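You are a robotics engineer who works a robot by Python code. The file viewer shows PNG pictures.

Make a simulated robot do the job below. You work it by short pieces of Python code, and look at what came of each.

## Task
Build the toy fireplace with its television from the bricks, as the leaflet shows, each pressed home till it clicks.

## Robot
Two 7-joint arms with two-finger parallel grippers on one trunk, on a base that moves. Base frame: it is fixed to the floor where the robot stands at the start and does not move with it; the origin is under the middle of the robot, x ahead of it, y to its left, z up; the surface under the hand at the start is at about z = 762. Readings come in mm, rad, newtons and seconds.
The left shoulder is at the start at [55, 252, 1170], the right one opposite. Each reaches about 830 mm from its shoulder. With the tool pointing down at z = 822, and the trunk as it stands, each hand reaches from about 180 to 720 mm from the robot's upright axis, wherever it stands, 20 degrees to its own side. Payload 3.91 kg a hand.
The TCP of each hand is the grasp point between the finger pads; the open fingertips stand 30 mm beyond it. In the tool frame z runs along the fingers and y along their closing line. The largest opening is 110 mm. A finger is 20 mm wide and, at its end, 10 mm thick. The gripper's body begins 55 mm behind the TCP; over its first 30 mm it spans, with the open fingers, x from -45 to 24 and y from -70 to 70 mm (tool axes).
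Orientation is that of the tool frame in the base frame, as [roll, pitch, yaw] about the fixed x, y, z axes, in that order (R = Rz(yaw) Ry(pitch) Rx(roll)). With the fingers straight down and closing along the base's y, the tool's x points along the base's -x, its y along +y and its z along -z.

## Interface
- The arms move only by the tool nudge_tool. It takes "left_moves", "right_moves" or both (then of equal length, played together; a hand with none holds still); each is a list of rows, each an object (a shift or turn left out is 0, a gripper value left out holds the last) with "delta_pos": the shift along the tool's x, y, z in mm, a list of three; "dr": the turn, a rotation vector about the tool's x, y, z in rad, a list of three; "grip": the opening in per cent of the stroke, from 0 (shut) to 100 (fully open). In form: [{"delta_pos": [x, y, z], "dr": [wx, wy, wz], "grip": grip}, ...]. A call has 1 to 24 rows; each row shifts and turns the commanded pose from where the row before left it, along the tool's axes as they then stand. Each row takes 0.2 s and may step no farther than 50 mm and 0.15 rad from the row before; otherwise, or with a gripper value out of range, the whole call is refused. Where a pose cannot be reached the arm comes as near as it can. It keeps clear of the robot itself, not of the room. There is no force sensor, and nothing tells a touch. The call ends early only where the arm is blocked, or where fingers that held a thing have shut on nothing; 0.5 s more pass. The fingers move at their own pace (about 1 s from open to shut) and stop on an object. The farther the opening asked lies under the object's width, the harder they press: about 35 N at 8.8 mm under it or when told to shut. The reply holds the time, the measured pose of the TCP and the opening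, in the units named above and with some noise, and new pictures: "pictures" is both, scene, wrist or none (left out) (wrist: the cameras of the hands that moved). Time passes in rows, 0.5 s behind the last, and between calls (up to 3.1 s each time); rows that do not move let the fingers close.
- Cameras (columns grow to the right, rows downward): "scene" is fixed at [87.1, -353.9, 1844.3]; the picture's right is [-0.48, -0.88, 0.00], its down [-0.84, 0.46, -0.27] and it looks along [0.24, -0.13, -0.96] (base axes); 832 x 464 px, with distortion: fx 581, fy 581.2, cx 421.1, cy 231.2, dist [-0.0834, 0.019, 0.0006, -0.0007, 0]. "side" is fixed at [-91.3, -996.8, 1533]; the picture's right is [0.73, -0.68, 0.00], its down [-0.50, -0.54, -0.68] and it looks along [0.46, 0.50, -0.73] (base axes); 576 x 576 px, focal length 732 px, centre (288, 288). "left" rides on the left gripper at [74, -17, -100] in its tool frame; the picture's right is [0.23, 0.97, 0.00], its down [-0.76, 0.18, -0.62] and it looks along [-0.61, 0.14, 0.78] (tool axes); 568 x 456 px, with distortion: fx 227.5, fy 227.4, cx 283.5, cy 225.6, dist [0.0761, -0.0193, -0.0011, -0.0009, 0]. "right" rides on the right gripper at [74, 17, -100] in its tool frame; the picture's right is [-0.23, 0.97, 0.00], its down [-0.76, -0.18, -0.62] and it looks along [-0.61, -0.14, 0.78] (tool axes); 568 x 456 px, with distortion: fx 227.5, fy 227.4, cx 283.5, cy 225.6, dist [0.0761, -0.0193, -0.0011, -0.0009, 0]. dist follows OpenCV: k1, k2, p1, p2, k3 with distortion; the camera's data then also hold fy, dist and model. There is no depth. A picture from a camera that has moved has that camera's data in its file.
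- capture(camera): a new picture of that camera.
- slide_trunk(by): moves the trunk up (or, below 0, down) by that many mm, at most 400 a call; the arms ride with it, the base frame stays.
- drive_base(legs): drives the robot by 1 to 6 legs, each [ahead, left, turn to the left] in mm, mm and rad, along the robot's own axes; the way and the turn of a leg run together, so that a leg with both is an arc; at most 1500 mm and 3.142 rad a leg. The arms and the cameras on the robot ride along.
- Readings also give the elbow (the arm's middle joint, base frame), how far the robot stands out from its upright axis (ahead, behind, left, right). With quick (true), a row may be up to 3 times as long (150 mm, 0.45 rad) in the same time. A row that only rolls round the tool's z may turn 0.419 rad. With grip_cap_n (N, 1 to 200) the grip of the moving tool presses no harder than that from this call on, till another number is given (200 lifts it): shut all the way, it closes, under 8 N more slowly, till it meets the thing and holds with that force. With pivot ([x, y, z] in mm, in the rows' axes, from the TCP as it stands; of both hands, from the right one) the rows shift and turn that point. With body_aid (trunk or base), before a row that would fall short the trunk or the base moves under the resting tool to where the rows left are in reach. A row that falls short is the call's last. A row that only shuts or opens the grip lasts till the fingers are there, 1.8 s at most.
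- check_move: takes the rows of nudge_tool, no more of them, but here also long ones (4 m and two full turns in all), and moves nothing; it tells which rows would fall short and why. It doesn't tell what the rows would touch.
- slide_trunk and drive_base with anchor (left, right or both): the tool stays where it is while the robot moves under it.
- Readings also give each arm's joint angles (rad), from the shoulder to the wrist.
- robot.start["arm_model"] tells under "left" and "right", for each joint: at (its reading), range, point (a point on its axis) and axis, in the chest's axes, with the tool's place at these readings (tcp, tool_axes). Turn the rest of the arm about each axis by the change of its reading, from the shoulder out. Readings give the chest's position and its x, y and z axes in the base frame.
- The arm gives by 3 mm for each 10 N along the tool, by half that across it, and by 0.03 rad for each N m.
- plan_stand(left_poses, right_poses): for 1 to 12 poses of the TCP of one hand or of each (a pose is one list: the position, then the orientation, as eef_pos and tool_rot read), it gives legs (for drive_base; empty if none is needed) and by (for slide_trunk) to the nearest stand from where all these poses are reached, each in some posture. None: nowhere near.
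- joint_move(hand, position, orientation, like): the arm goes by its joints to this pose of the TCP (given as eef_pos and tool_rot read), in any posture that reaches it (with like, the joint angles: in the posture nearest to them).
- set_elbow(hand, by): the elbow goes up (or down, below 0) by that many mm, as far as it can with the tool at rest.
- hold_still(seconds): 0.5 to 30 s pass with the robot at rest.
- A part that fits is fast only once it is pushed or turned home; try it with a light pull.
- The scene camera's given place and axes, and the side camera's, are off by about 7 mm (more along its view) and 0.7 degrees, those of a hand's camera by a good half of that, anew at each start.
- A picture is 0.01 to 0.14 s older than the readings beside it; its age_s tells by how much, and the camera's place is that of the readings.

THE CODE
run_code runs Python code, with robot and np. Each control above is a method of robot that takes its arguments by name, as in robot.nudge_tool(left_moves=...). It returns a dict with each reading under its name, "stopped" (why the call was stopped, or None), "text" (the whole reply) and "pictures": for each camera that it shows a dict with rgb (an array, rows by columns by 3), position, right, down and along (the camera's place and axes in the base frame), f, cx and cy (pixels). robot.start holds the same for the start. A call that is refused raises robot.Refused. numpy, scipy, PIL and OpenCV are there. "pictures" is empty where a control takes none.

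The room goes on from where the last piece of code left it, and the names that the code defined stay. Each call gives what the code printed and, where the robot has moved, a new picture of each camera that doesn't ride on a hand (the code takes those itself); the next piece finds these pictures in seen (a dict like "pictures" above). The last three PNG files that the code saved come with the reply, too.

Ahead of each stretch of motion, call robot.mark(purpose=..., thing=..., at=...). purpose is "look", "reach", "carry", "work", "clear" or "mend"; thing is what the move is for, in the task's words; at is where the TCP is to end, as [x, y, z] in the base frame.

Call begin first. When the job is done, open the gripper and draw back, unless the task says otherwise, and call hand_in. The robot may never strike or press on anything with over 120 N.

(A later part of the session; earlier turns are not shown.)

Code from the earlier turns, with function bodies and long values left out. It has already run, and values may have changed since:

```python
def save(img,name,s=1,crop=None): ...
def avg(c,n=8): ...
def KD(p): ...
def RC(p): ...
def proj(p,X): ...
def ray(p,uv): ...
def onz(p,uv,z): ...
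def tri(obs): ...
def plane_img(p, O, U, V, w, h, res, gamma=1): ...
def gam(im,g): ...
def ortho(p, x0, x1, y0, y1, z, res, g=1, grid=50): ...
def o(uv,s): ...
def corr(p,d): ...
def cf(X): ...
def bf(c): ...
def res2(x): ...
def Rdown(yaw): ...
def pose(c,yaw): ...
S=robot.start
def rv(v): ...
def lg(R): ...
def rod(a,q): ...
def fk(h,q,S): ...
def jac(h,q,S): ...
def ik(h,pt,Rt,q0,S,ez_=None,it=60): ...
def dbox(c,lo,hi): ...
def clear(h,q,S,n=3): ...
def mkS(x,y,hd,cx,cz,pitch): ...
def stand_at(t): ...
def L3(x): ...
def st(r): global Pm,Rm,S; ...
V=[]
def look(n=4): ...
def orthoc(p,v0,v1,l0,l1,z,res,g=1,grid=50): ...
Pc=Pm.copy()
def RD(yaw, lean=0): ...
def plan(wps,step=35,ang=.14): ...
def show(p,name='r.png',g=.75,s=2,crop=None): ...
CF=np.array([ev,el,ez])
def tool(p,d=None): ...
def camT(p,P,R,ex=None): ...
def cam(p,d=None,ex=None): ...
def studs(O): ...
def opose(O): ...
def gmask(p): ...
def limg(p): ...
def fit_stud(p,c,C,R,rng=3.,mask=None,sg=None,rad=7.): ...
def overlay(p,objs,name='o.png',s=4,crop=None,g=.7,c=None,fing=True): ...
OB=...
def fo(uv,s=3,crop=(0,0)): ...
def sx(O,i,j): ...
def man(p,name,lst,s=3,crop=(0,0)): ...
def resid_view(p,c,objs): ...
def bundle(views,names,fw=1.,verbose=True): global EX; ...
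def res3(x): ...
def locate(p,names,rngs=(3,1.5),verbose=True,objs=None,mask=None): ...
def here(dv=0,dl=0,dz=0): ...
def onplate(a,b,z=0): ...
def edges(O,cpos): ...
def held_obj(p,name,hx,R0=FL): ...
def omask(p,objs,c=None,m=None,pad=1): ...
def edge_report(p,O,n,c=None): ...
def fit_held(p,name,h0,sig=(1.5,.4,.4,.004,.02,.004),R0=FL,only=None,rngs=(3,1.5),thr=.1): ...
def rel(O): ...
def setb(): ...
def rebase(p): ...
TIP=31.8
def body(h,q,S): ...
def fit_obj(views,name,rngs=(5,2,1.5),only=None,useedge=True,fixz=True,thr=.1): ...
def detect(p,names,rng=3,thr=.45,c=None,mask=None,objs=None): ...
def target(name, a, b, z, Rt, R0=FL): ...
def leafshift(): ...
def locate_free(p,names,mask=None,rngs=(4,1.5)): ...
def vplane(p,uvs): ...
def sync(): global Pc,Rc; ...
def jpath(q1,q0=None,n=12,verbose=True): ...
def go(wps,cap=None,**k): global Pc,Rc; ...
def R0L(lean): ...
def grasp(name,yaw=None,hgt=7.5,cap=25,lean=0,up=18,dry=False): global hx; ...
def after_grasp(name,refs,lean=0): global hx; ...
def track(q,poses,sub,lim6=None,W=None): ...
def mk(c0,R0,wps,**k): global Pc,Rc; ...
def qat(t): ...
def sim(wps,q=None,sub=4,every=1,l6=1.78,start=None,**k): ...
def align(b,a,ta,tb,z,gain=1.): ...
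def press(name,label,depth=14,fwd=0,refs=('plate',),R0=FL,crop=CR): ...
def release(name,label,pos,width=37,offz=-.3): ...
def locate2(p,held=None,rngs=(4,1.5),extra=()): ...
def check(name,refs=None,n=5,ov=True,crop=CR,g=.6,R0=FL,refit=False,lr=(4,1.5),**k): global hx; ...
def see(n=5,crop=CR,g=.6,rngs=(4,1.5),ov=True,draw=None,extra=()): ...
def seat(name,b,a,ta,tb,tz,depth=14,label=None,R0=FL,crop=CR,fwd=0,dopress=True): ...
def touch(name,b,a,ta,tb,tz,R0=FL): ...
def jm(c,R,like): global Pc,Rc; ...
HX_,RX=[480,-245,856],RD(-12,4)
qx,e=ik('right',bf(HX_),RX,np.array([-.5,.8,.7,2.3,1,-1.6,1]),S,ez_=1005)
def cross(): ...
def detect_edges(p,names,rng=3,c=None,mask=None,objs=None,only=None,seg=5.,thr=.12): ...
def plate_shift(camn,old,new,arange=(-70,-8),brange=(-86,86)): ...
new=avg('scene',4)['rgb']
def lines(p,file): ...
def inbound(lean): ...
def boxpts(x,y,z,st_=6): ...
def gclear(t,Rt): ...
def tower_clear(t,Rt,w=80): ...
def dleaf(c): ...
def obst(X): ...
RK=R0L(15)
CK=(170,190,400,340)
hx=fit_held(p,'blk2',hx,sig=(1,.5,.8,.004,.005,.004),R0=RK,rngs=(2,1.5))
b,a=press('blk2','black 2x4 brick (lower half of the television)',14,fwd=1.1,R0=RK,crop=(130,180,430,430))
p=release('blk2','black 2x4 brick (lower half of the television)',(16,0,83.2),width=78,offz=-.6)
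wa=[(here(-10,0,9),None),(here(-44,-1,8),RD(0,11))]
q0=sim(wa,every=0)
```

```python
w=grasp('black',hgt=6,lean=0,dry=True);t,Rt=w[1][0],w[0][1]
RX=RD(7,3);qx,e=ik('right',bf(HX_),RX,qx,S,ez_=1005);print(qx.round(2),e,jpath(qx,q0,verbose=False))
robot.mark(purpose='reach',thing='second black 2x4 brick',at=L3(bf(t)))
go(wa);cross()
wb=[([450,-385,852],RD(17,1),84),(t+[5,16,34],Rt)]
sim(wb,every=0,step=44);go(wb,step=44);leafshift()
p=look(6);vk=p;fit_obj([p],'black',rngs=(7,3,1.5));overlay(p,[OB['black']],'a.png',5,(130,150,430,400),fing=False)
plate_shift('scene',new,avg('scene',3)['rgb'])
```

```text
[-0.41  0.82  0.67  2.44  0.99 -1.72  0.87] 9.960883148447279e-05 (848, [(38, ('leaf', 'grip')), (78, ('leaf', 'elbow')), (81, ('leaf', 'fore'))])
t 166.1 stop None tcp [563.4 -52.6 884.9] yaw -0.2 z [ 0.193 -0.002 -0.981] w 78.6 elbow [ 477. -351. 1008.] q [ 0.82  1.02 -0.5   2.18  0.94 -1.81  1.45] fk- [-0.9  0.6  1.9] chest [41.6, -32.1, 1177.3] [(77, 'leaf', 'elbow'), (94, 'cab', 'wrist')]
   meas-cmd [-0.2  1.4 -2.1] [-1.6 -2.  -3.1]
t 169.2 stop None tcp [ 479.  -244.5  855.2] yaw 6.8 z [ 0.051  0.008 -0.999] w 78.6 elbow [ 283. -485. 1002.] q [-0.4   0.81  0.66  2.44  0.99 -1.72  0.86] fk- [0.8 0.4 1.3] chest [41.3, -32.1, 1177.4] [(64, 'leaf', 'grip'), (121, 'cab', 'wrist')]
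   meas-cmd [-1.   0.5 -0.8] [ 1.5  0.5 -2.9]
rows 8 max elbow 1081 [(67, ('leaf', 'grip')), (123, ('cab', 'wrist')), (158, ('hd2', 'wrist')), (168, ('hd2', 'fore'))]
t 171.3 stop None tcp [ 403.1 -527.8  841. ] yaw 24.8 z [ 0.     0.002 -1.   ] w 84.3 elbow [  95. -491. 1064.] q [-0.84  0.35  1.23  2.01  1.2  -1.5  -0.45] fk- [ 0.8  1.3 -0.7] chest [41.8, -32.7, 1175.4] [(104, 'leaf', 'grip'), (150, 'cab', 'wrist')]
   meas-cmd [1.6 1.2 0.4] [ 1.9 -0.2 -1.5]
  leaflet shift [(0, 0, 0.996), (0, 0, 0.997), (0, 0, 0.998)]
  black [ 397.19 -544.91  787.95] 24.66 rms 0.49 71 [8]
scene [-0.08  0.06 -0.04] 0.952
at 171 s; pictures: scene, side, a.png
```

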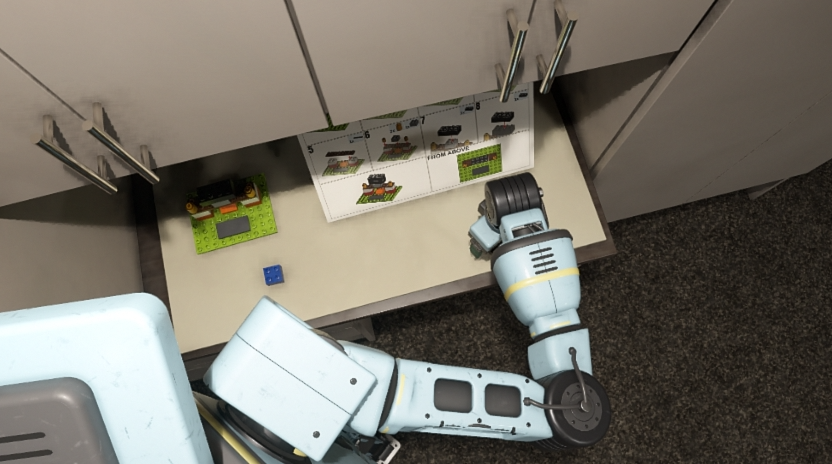

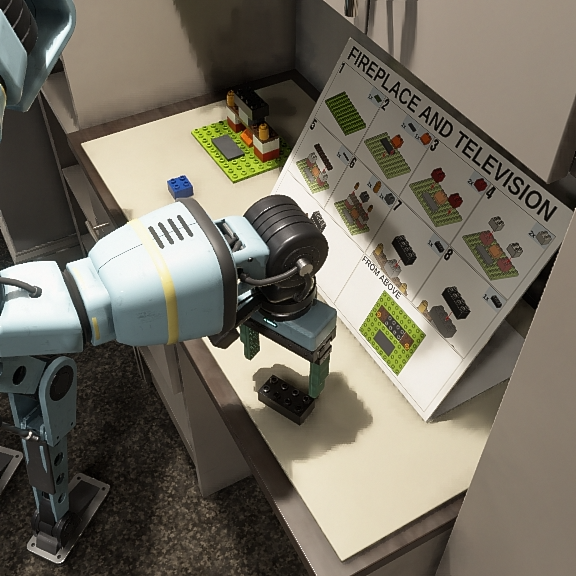

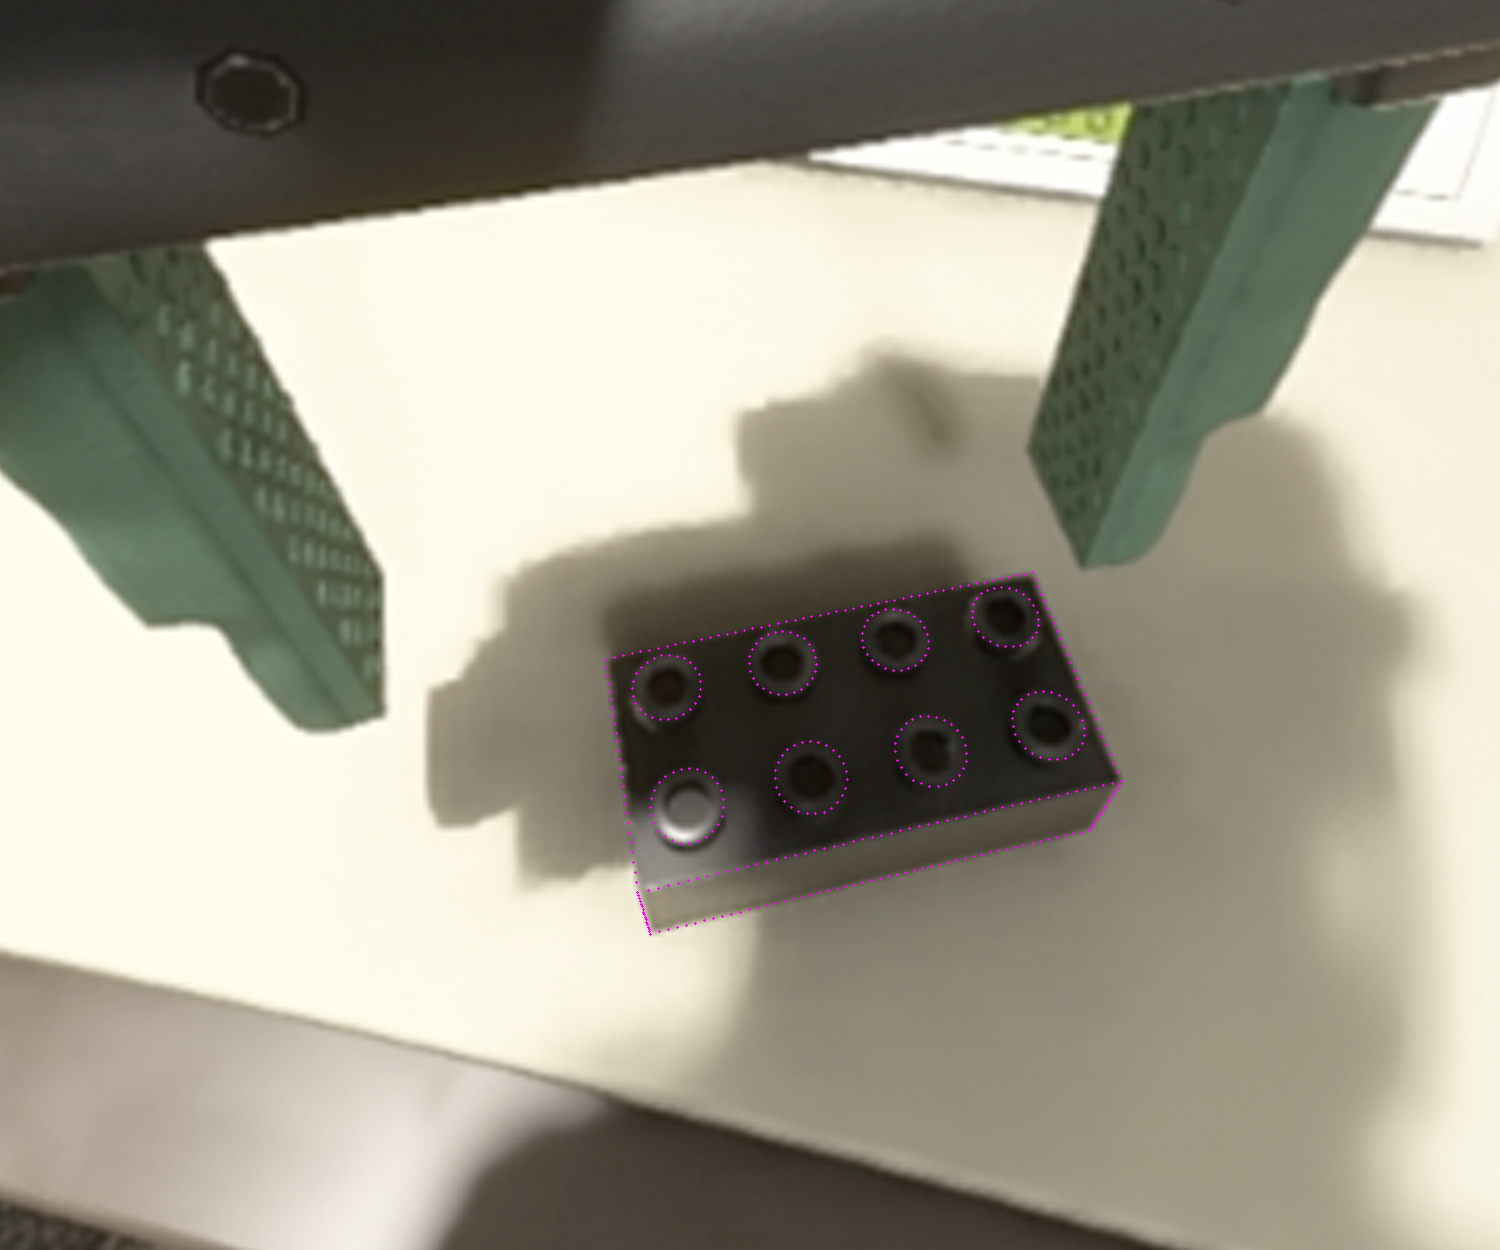

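```python
OFF=(tool(vk)[0]-cf(Pc))*.7
w=grasp('black',hgt=6,dry=True)
robot.mark(purpose='reach',thing='second black 2x4 brick',at=L3(bf(w[1][0])))
grasp('black',hgt=6,cap=25,up=21)
p=look(6);P,R=tool(p);hx[:3]=R.T@(OB['black']['p']-P);print('expect',hx.round(2));hx[1]=.1
hx=fit_held(p,'black',hx,sig=(1,.5,.5,.004,.005,.004),rngs=(4,2,1.5));overlay(p,[held_obj(p,'black',hx)],'a.png',6,CK)
OFF=(P-cf(Pc))*.6;Rp=RD(.7);tp=target('black',16,0,83.2+9,Rp);print(tp)
w=[(here(3,4,24),None),([455,-385,850],RD(14,3)),([484,-245,856],RD(6,4)),([505,-165,868],RD(3,4)),([548,-90,898],RD(1,1)),(tp+[-32,-6,10],Rp),(tp+[-6,0,8],None),(tp,None,None,7),(tp,None),(tp,None)]
sim(w,step=46,every=2);print(robot.check_move(right_moves=plan(w,step=46)[0])['text'][-300:])
```

```text
t 173.8 stop None tcp [ 395.7 -544.2  807.1] yaw 24.6 z [ 0.001  0.001 -1.   ] w 62.4 elbow [  97. -487. 1052.] q [-0.81  0.34  1.17  1.92  1.16 -1.43 -0.52] fk- [ 0.2  0.5 -0.9] chest [42.0, -32.7, 1175.4] [(94, 'leaf', 'grip'), (165, 'rcab', 'grip')]
   meas-cmd [-0.4  1.5  0.9] [ 1.  -0.7  0.4]
expect [-1.09 -1.26 19.15  0.    0.    0.  ]
  held [-2.3   0.01 19.42] [0.6 3.3 0.3] sd [0.12 0.07 0.22] [3.3 3.3 2.5] studs [[-0.4, -0.2], [-0.3, -0.4], [0.2, -0.0], [0.1, -0.3], [-0.1, 0.2], [0.1, 0.0], [-0.3, -0.9]]
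  edges {'t1': [-0.2, -0.1, -0.5, -0.3, -0.4, -0.3, -0.3, -0.1, -0.1, 0.1], 'v1': [-0.1, 0.2], 'b1': [-0.1, 0.0, -0.0, -0.1, -0.0, -0.1, -0.0, -0.0, -0.0, -0.0, -0.0, -0.1], 'v2': [-0.0, 0.0], 't3': [-0.1, -0.1, 0.1, 0.1, -0.8, -0.2, -0.3, 0.0, -0.3, -0.2, -0.1, -0.2]}
[610.777 -52.998 905.461]
[ 399. -542.  830.] el [  97. -493. 1061.] [-0.84  0.34  1.22  1.95  1.2  -1.47 -0.5 ] 0.0 [(103, 'leaf', 'grip'), (161, 'cab', 'wrist')]
[ 427. -463.  840.] el [ 115. -492. 1043.] [-0.77  0.38  1.16  2.16  1.13 -1.55 -0.16] 0.0 [(89, 'leaf', 'grip'), (145, 'cab', 'wrist')]
[ 455. -385.  850.] el [ 156. -494. 1018.] [-0.65  0.48  1.06  2.31  1.07 -1.64  0.19] 0.0 [(76, 'leaf', 'grip'), (130, 'cab', 'wrist')]
[ 470. -315.  853.] el [ 206. -489.  996.] [-0.52  0.6   0.89  2.4   0.99 -1.72  0.5 ] 0.0 [(69, 'leaf', 'grip'), (126, 'cab', 'wrist')]
[ 484. -245.  856.] el [ 275. -477.  984.] [-0.34  0.76  0.65  2.44  0.95 -1.78  0.83] 0.0 [(63, 'leaf', 'grip'), (122, 'cab', 'wrist')]
[ 505. -165.  868.] el [ 380. -448. 1000.] [ 0.01  1.01  0.26  2.39  1.01 -1.78  1.21] 0.0 [(53, 'leaf', 'grip'), (110, 'cab', 'wrist')]
[548. -90. 898.] el [ 471. -385. 1033.] [ 0.71  1.14 -0.35  2.19  1.2  -1.78  1.4 ] 0.0 [(77, 'leaf', 'grip'), (80, 'cab', 'wrist')]
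[579. -59. 915.] el [ 500. -352. 1050.] [ 1.03  1.12 -0.61  2.04  1.27 -1.78  1.39] 0.0 [(62, 'cab', 'wrist'), (66, 'leaf', 'fore')]
[608. -53. 909.] el [ 506. -340. 1048.] [ 1.08  1.08 -0.65  1.92  1.24 -1.77  1.31] 0.0 [(51, 'leaf', 'fore'), (68, 'cab', 'wrist')]
[611. -53. 905.] el [ 505. -339. 1047.] [ 1.08  1.08 -0.65  1.91  1.23 -1.76  1.3 ] 0.0 [(49, 'leaf', 'fore'), (72, 'cab', 'wrist')]
[611. -53. 905.] el [ 505. -339. 1047.] [ 1.08  1.08 -0.65  1.91  1.23 -1.76  1.3 ] 0.0 [(49, 'leaf', 'fore'), (72, 'cab', 'wrist')]
rows 20 max elbow 1061 [(49, ('leaf', 'fore')), (53, ('leaf', 'grip')), (62, ('cab', 'wrist')), (117, ('hd1', 'wrist'))]
every row is in reach
at 174 s; pictures: scene, side, a.png
```

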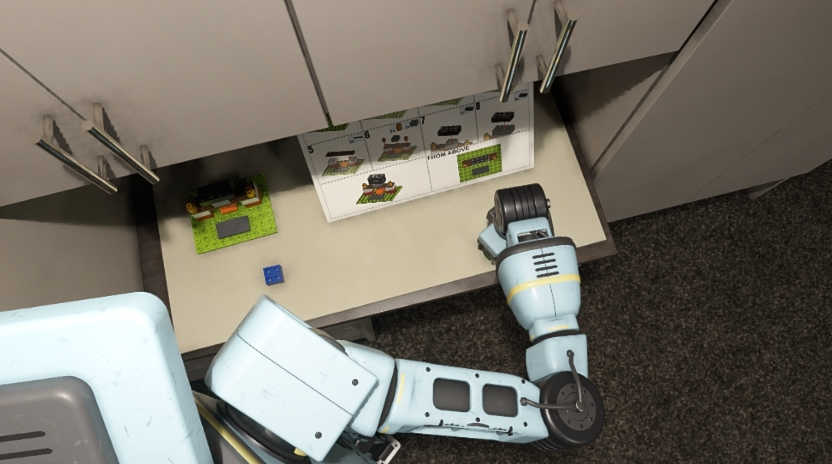

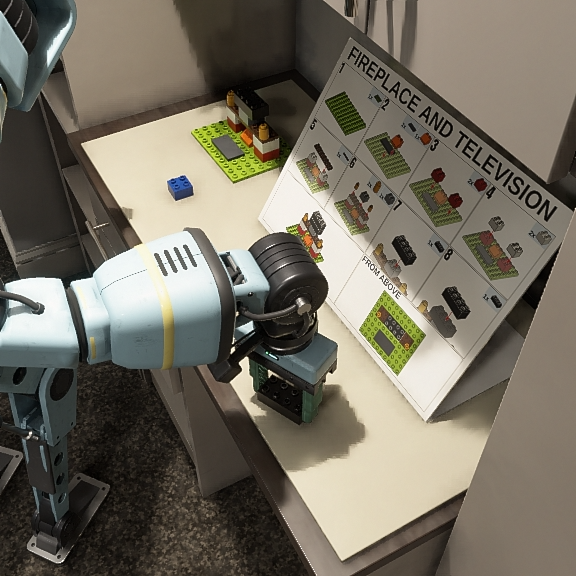

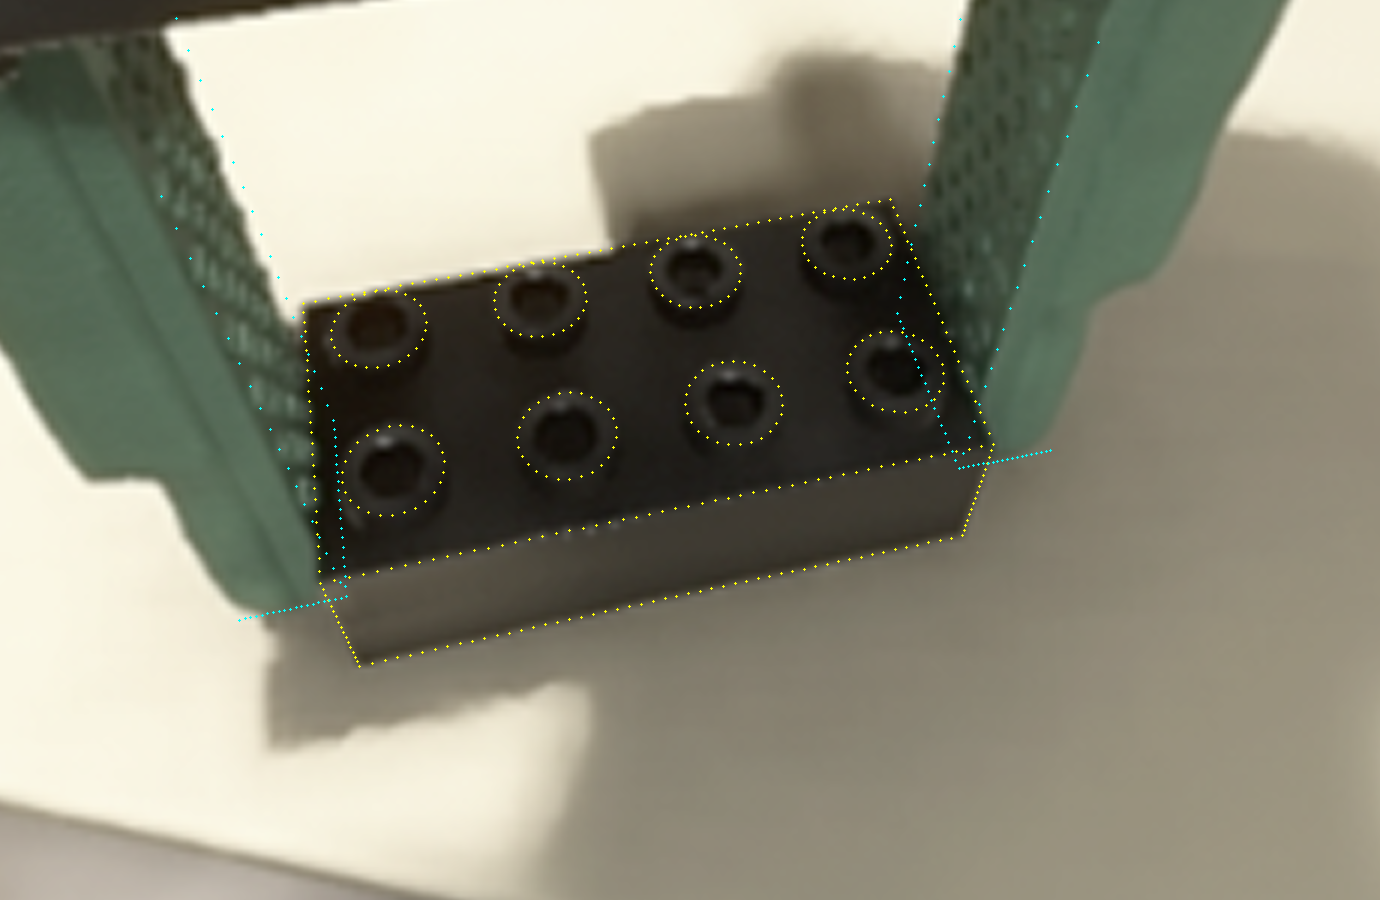

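```python
robot.mark(purpose='carry',thing='black 2x4 brick (upper half of the television)',at=L3(bf(tp+[0,0,-9])))
go(w,cap=200,step=46);b,a=check('black',refit=True,lr=(6,2,1.5),crop=(130,180,430,430));leafshift()
overlay(V[-1],[held_obj(V[-1],'black',hx),dict(OB['blk2'],col=(0,255,255))],'b.png',6,CK,fing=False,g=.6)
```

```text
t 178.1 stop None tcp [610.5 -54.  905.4] yaw 0.6 z [ 0.002  0.004 -1.   ] w 62.5 elbow [ 504. -336. 1042.] q [ 1.06  1.07 -0.62  1.91  1.22 -1.77  1.29] fk- [ 0.7 -0.1 -0.4] chest [41.9, -32.8, 1175.7] [(49, 'leaf', 'fore'), (73, 'cab', 'wrist')]
   meas-cmd [-0.2 -1.  -0.1] [ 3.6 -2.  -1. ]
  located tcp [611.18 -53.98 905.37] yaw 0.44 z [ 0.     0.004 -1.   ] d [ 0.66  0.04 -0.03] [ 0.5  1.8 -3.6] n {'plate': 30, 'y2': 1, 'y1': 1} rms 0.63 true-cmd [ 0.41 -0.98 -0.09] [ 4.1 -0.1 -4.6]
  held [-2.04  0.19 19.18] [0.5 4.8 1.4] sd [0.09 0.08 0.15] [1.9 2.5 2. ] studs [[-1.2, 0.1], [-0.2, -0.1], [0.4, -0.2], [0.0, -0.3], [-0.1, 0.1], [0.0, 0.3], [0.0, -0.8], [0.3, 0.2]]
  edges {'t1': [-0.1, -0.0, -0.1, -0.1, -0.2, -0.1, -0.2, -0.1, -0.1, -0.1], 'v1': [0.5, 0.5], 'b1': [-0.0, -0.0, 0.1, -0.0, -0.0, -0.0, 0.1, 0.3, 0.1, 0.1, 0.3, 0.1], 'v2': [-0.5, -0.5], 't3': [-0.0, -0.0, 0.2, -0.1, 0.1, 0.2, -0.1, 0.1, -0.1, 0.0, 0.3, -0.1]}
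  bottom centre on plate [16.32 -1.58 91.84] rot deg [ 0.21  0.26 -0.37]
  leaflet shift [(0, 0, 0.951), (0, 0, 0.997), (0, 0, 0.998)]
at 178 s; pictures: scene, side, a.png, b.png
```

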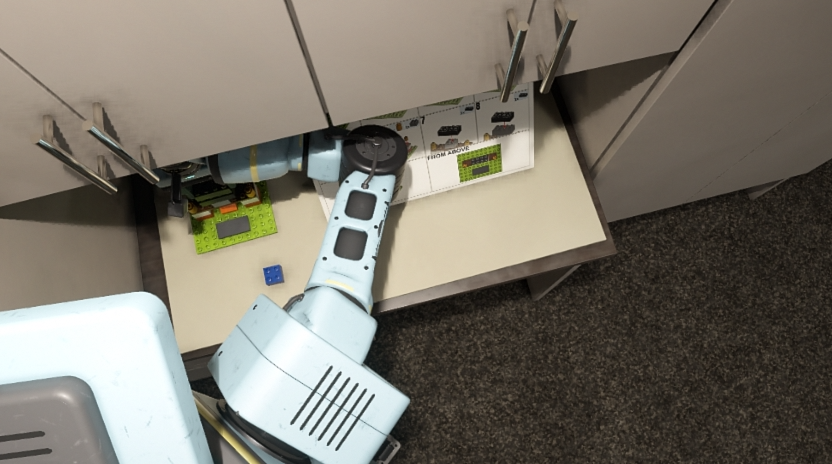

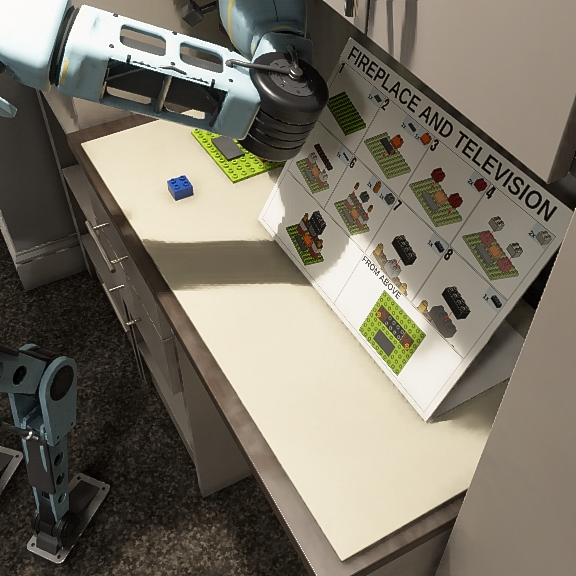

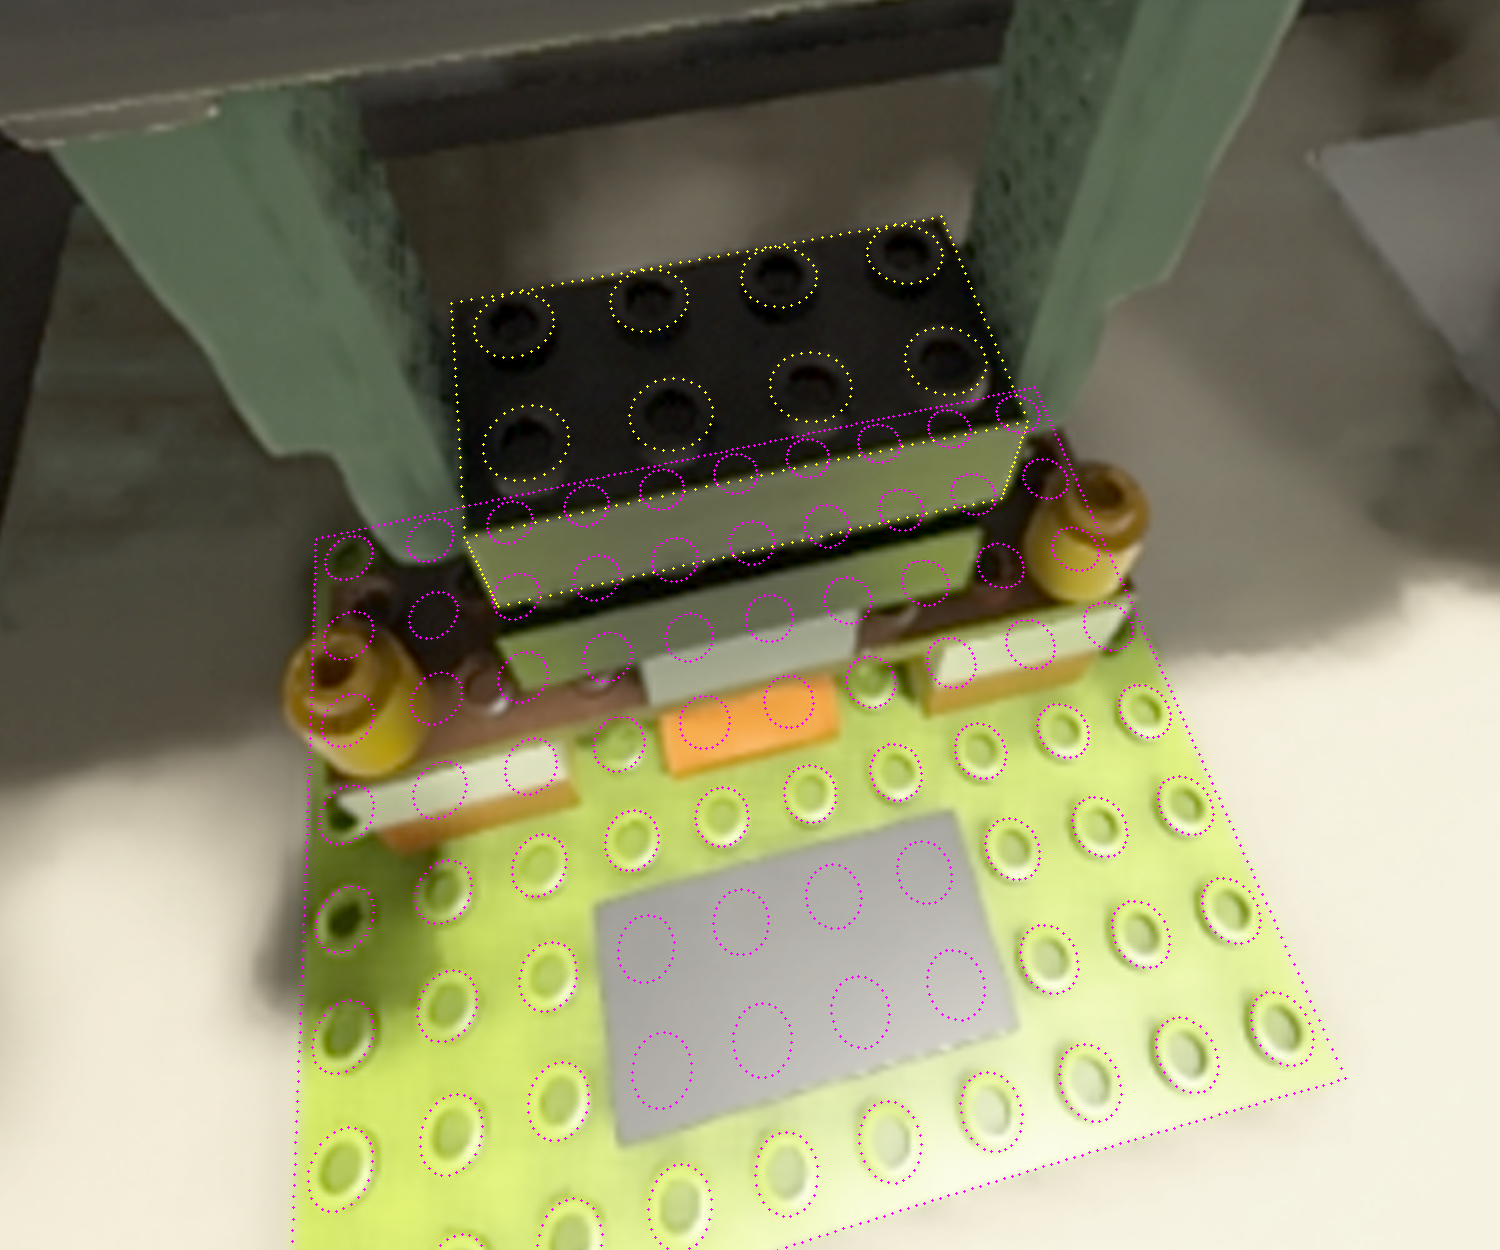

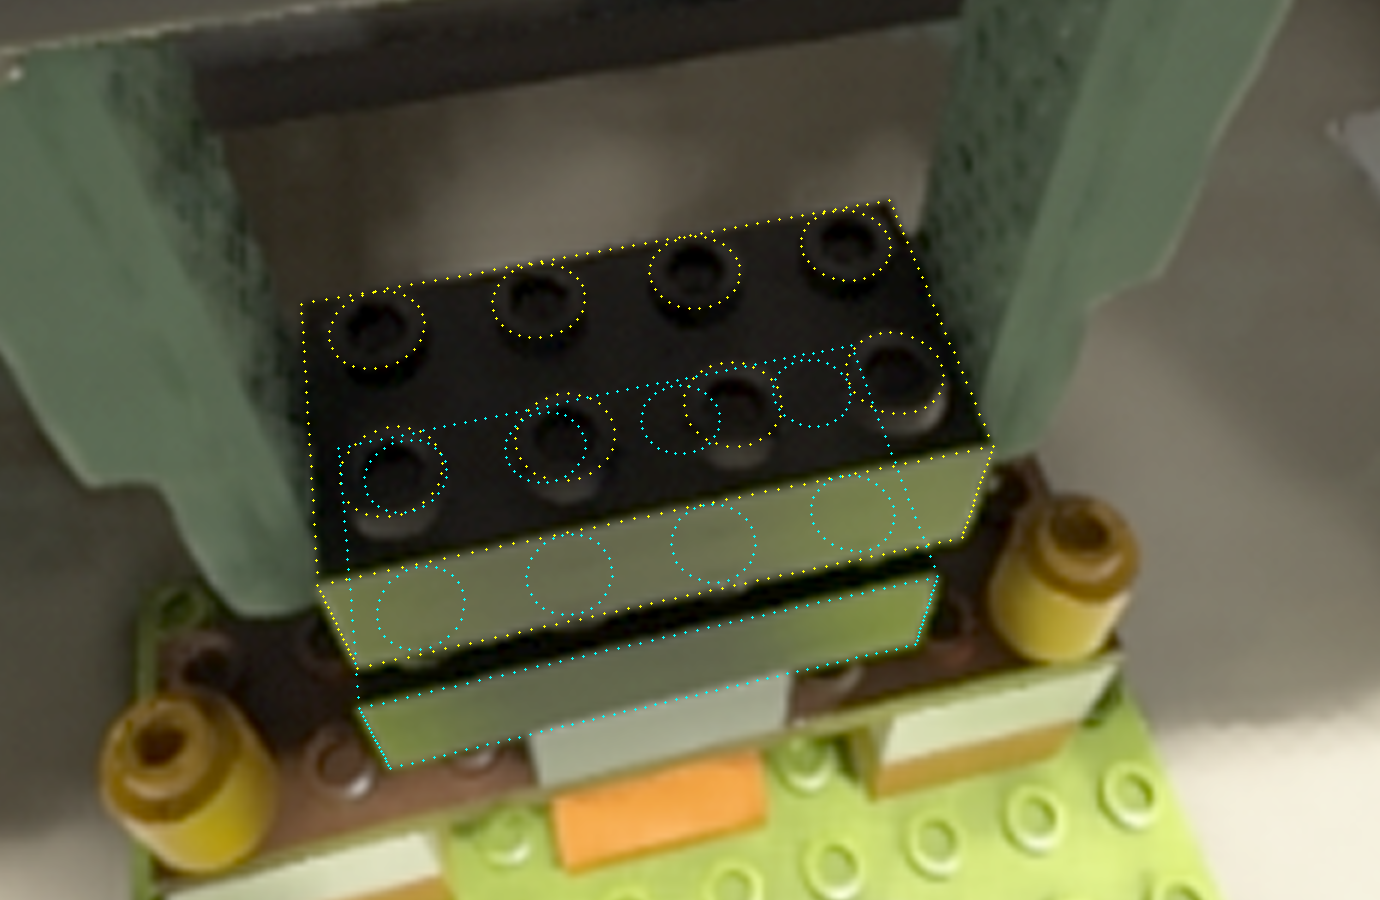

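```python
go([align(b,a,16,0,83.2+5.9,.9)]);b,a=check('black',ov=False)
if max(abs(b[0]-16),abs(b[1]))<1.2: b,a=touch('black',b,a,16.1,0,83.2)
```

```text
t 179.0 stop None tcp [609.9 -53.  902.7] yaw 1.2 z [ 0.001  0.004 -1.   ] w 62.5 elbow [ 502. -336. 1042.] q [ 1.06  1.07 -0.62  1.9   1.22 -1.77  1.28] fk- [ 1.8  0.1 -0.4] chest [41.9, -32.8, 1175.7] [(48, 'leaf', 'fore'), (75, 'cab', 'wrist')]
   meas-cmd [-0.6 -1.5 -0. ] [ 3.6 -0.9  4.1]
  located tcp [611.31 -52.59 902.9 ] yaw 0.71 z [ 0.     0.005 -1.   ] d [1.43 0.45 0.2 ] [ 1.5  0.9 -7.8] n {'plate': 30, 'y2': 1, 'y1': 1} rms 0.59 true-cmd [ 0.84 -1.01  0.17] [ 5.1 -0.  -3.7]
  bottom centre on plate [16.46 -0.15 89.37] rot deg [ 0.26  0.27 -0.1 ]
t 179.7 stop None tcp [610.3 -52.2 900.2] yaw 1.2 z [ 0.001  0.004 -1.   ] w 62.5 elbow [ 500. -338. 1042.] q [ 1.05  1.07 -0.63  1.9   1.21 -1.76  1.28] fk- [-0.1  0.  -0.4] chest [41.6, -32.7, 1175.8] [(48, 'leaf', 'fore'), (78, 'cab', 'wrist')]
   meas-cmd [ 0.1 -0.8  1.1] [ 3.6 -0.9  4.1]
  located tcp [610.27 -52.26 900.49] yaw 0.95 z [-0.001  0.004 -1.   ] d [-0.04 -0.05  0.29] [-0.1  1.6 -3.7] n {'plate': 30, 'y2': 1, 'y1': 1} rms 0.56 true-cmd [ 0.09 -0.81  1.43] [3.6 0.7 0.4]
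  bottom centre on plate [15.39  0.14 86.96] rot deg [0.17 0.31 0.14]
at 180 s; pictures: scene, side
```

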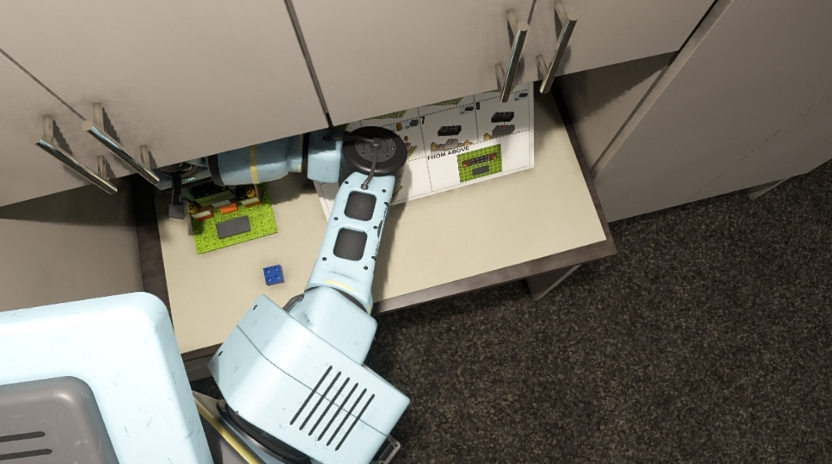

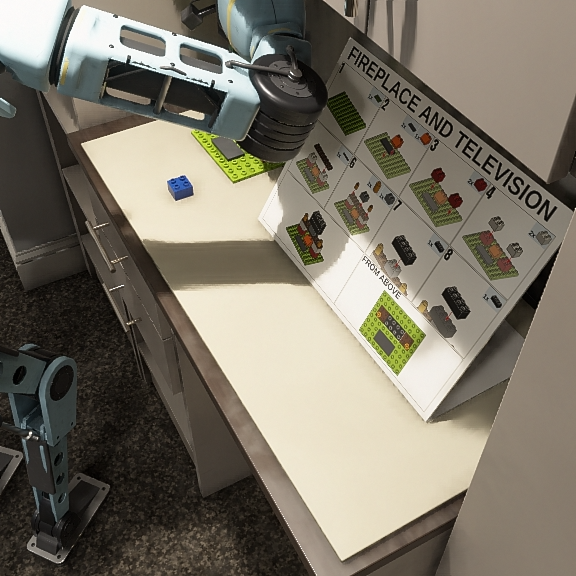

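```python
robot.mark(purpose='work',thing='black 2x4 brick (upper half of the television)',at=L3(bf(here(.5,0,-2.5))))
go([(here(.6,0,-.6),None),(here(.8,0,-18),None,None,4.5)]);b,a=check('black',crop=(130,180,430,430))
h2=fit_held(V[-1],'black',hx,sig=(.5,.3,2,.01,.02,.003),rngs=(2,1.5),only=('t','v'));rel(held_obj(V[-1],'black',h2))
show(V[-1],'b.png',.6,6,(170,190,400,360))
```

```text
t 180.9 stop None tcp [611.1 -52.1 895.8] yaw 1.0 z [ 0.008 -0.    -1.   ] w 62.8 elbow [ 500. -335. 1039.] q [ 1.04  1.06 -0.63  1.89  1.2  -1.75  1.27] fk- [-1.  -0.2 -0. ] chest [37.6, -31.7, 1176.3] [(49, 'leaf', 'fore'), (82, 'cab', 'wrist')]
   meas-cmd [ 0.1 -0.7 14.7] [-0.5 -8.   1.1]
  located tcp [610.81 -52.1  896.32] yaw 0.93 z [ 0.006 -0.001 -1.   ] d [-0.3   0.03  0.52] [-0.3  2.1 -0.9] n {'plate': 30, 'y2': 1, 'y1': 1} rms 0.58 true-cmd [-0.17 -0.64 15.26] [-0.8 -5.9  0.2]
  bottom centre on plate [16.19  0.12 82.8 ] rot deg [-0.08 -0.06  0.13]
  held [-1.64  0.15 18.49] [-0.4  9.6  0.2] sd [0.16 0.07 0.27] [4.8 5.5 2.5] studs [[-0.6, -0.3], [-0.4, 0.1], [0.2, -0.4], [-0.2, -0.3], [0.4, 0.1], [0.1, 0.1], [0.1, -0.7], [-0.1, 0.3]]
  edges {'t1': [-0.2, -0.1, -0.1, -0.1, -0.2, -0.1, -0.2, -0.0, -0.1, -0.0], 'v1': [0.3, 0.2], 'v2': [-0.1, 0.1], 't3': [-0.0, -0.0, 0.2, -0.0, -0.0, 0.1, -0.1, 0.0, -0.1, 0.0, 0.1, -0.2]}
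  bottom centre on plate [15.69  0.1  83.48] rot deg [-0.03  0.22  0.2 ]
at 181 s; pictures: scene, side, a.png, b.png
```

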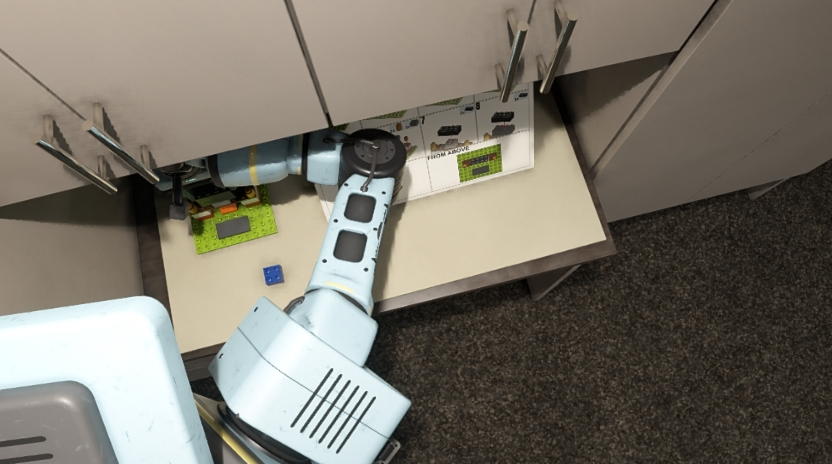

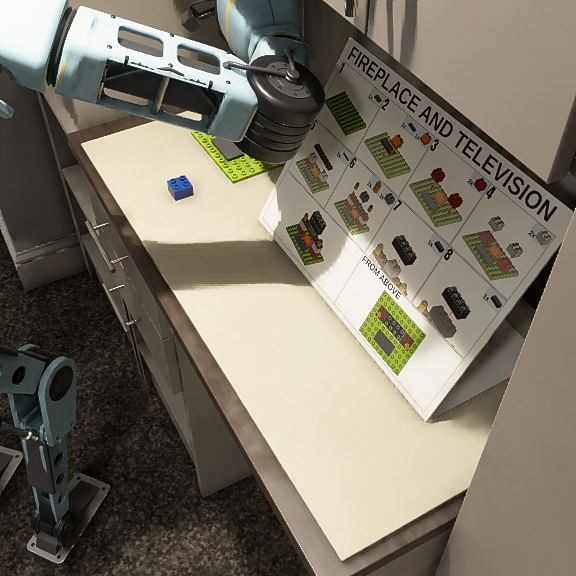

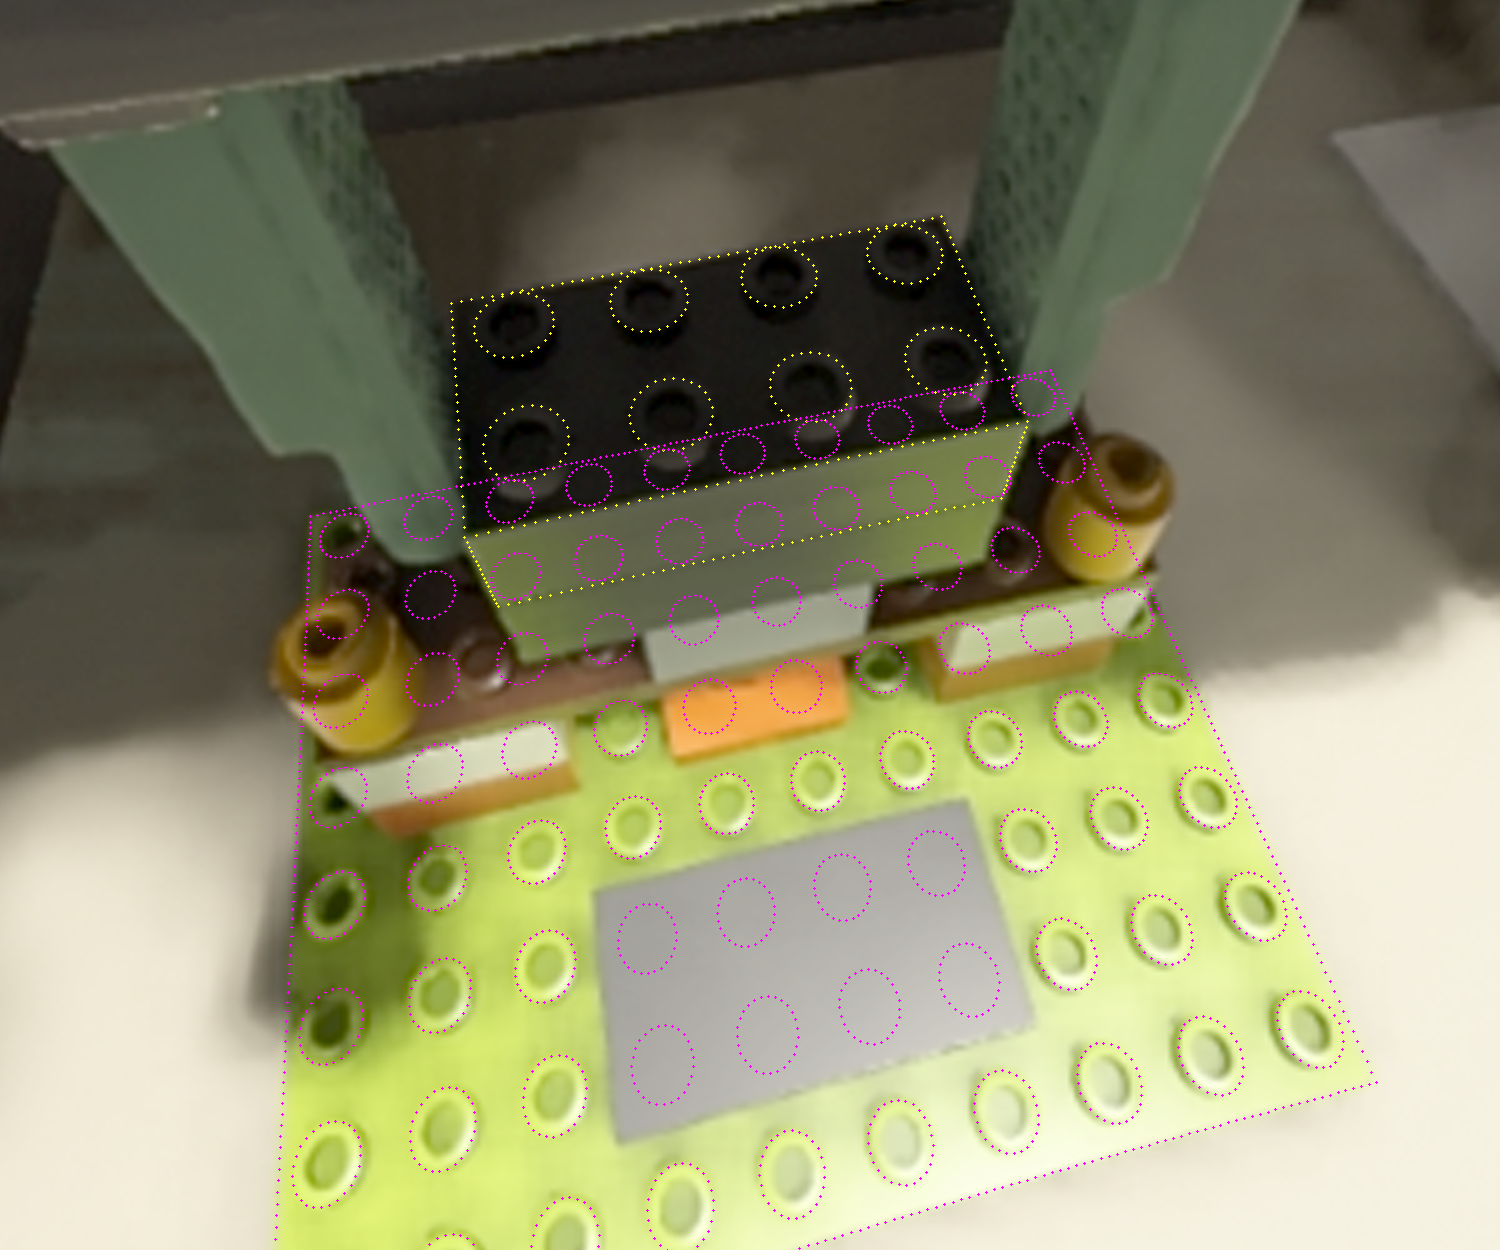

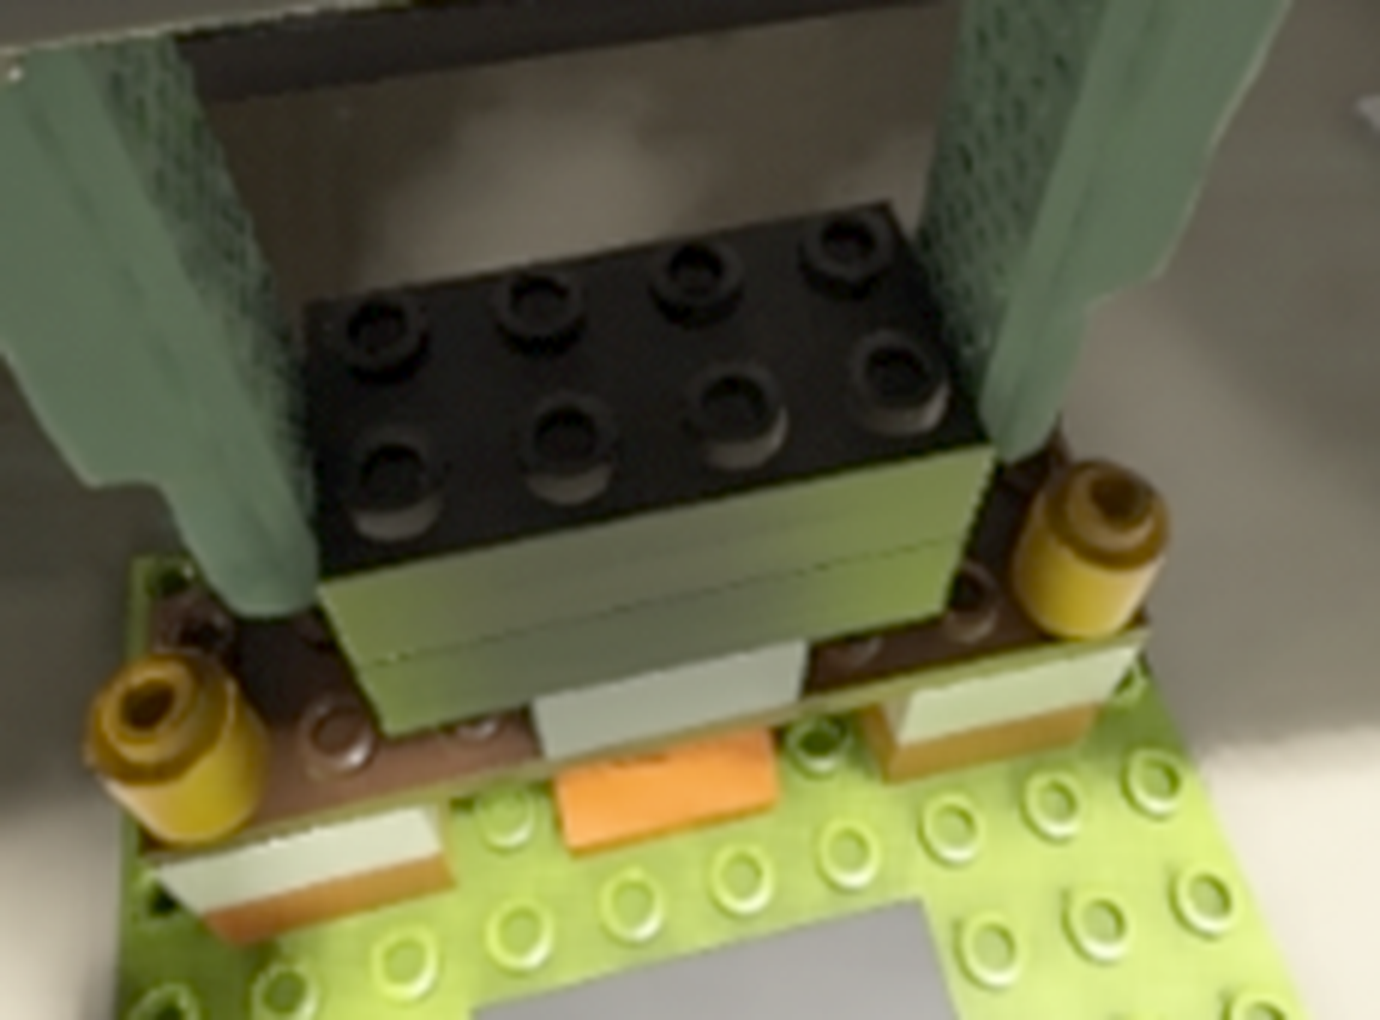

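```python
zs=cf(Pm)[2]+.3;robot.mark(purpose='work',thing='light pull on the television to check the fits',at=L3(bf([*cf(Pc)[:2],zs+3])))
go([([*cf(Pc)[:2],zs],None,None,6),([*cf(Pc)[:2],zs+3],None,None,1.5)]);b,a=check('black',ov=False,lr=(6,2,1.5));show(V[-1],'b.png',.6,5,(130,180,430,430))
```

```text
t 182.3 stop None tcp [610.5 -50.7 899.7] yaw 1.0 z [ 0.001  0.004 -1.   ] w 62.3 elbow [ 505. -337. 1042.] q [ 1.05  1.06 -0.63  1.9   1.21 -1.76  1.28] fk- [ 0.4 -0.8 -1.7] chest [41.1, -33.3, 1175.1] [(47, 'leaf', 'fore'), (80, 'cab', 'wrist')]
   meas-cmd [-0.5  0.7  0.6] [ 3.6 -0.9  2.1]
  located tcp [611.18 -52.36 896.34] yaw 0.94 z [ 0.002  0.003 -1.   ] d [ 0.71 -1.62 -3.36] [-1.1 -1.2 -1.8] n {'plate': 30, 'y2': 1, 'y1': 1} rms 0.81 true-cmd [ 0.2  -0.9  -2.76] [ 2.5 -2.1  0.4]
  bottom centre on plate [16.41 -0.01 82.81] rot deg [0.11 0.15 0.14]
at 182 s; pictures: scene, side, b.png
```

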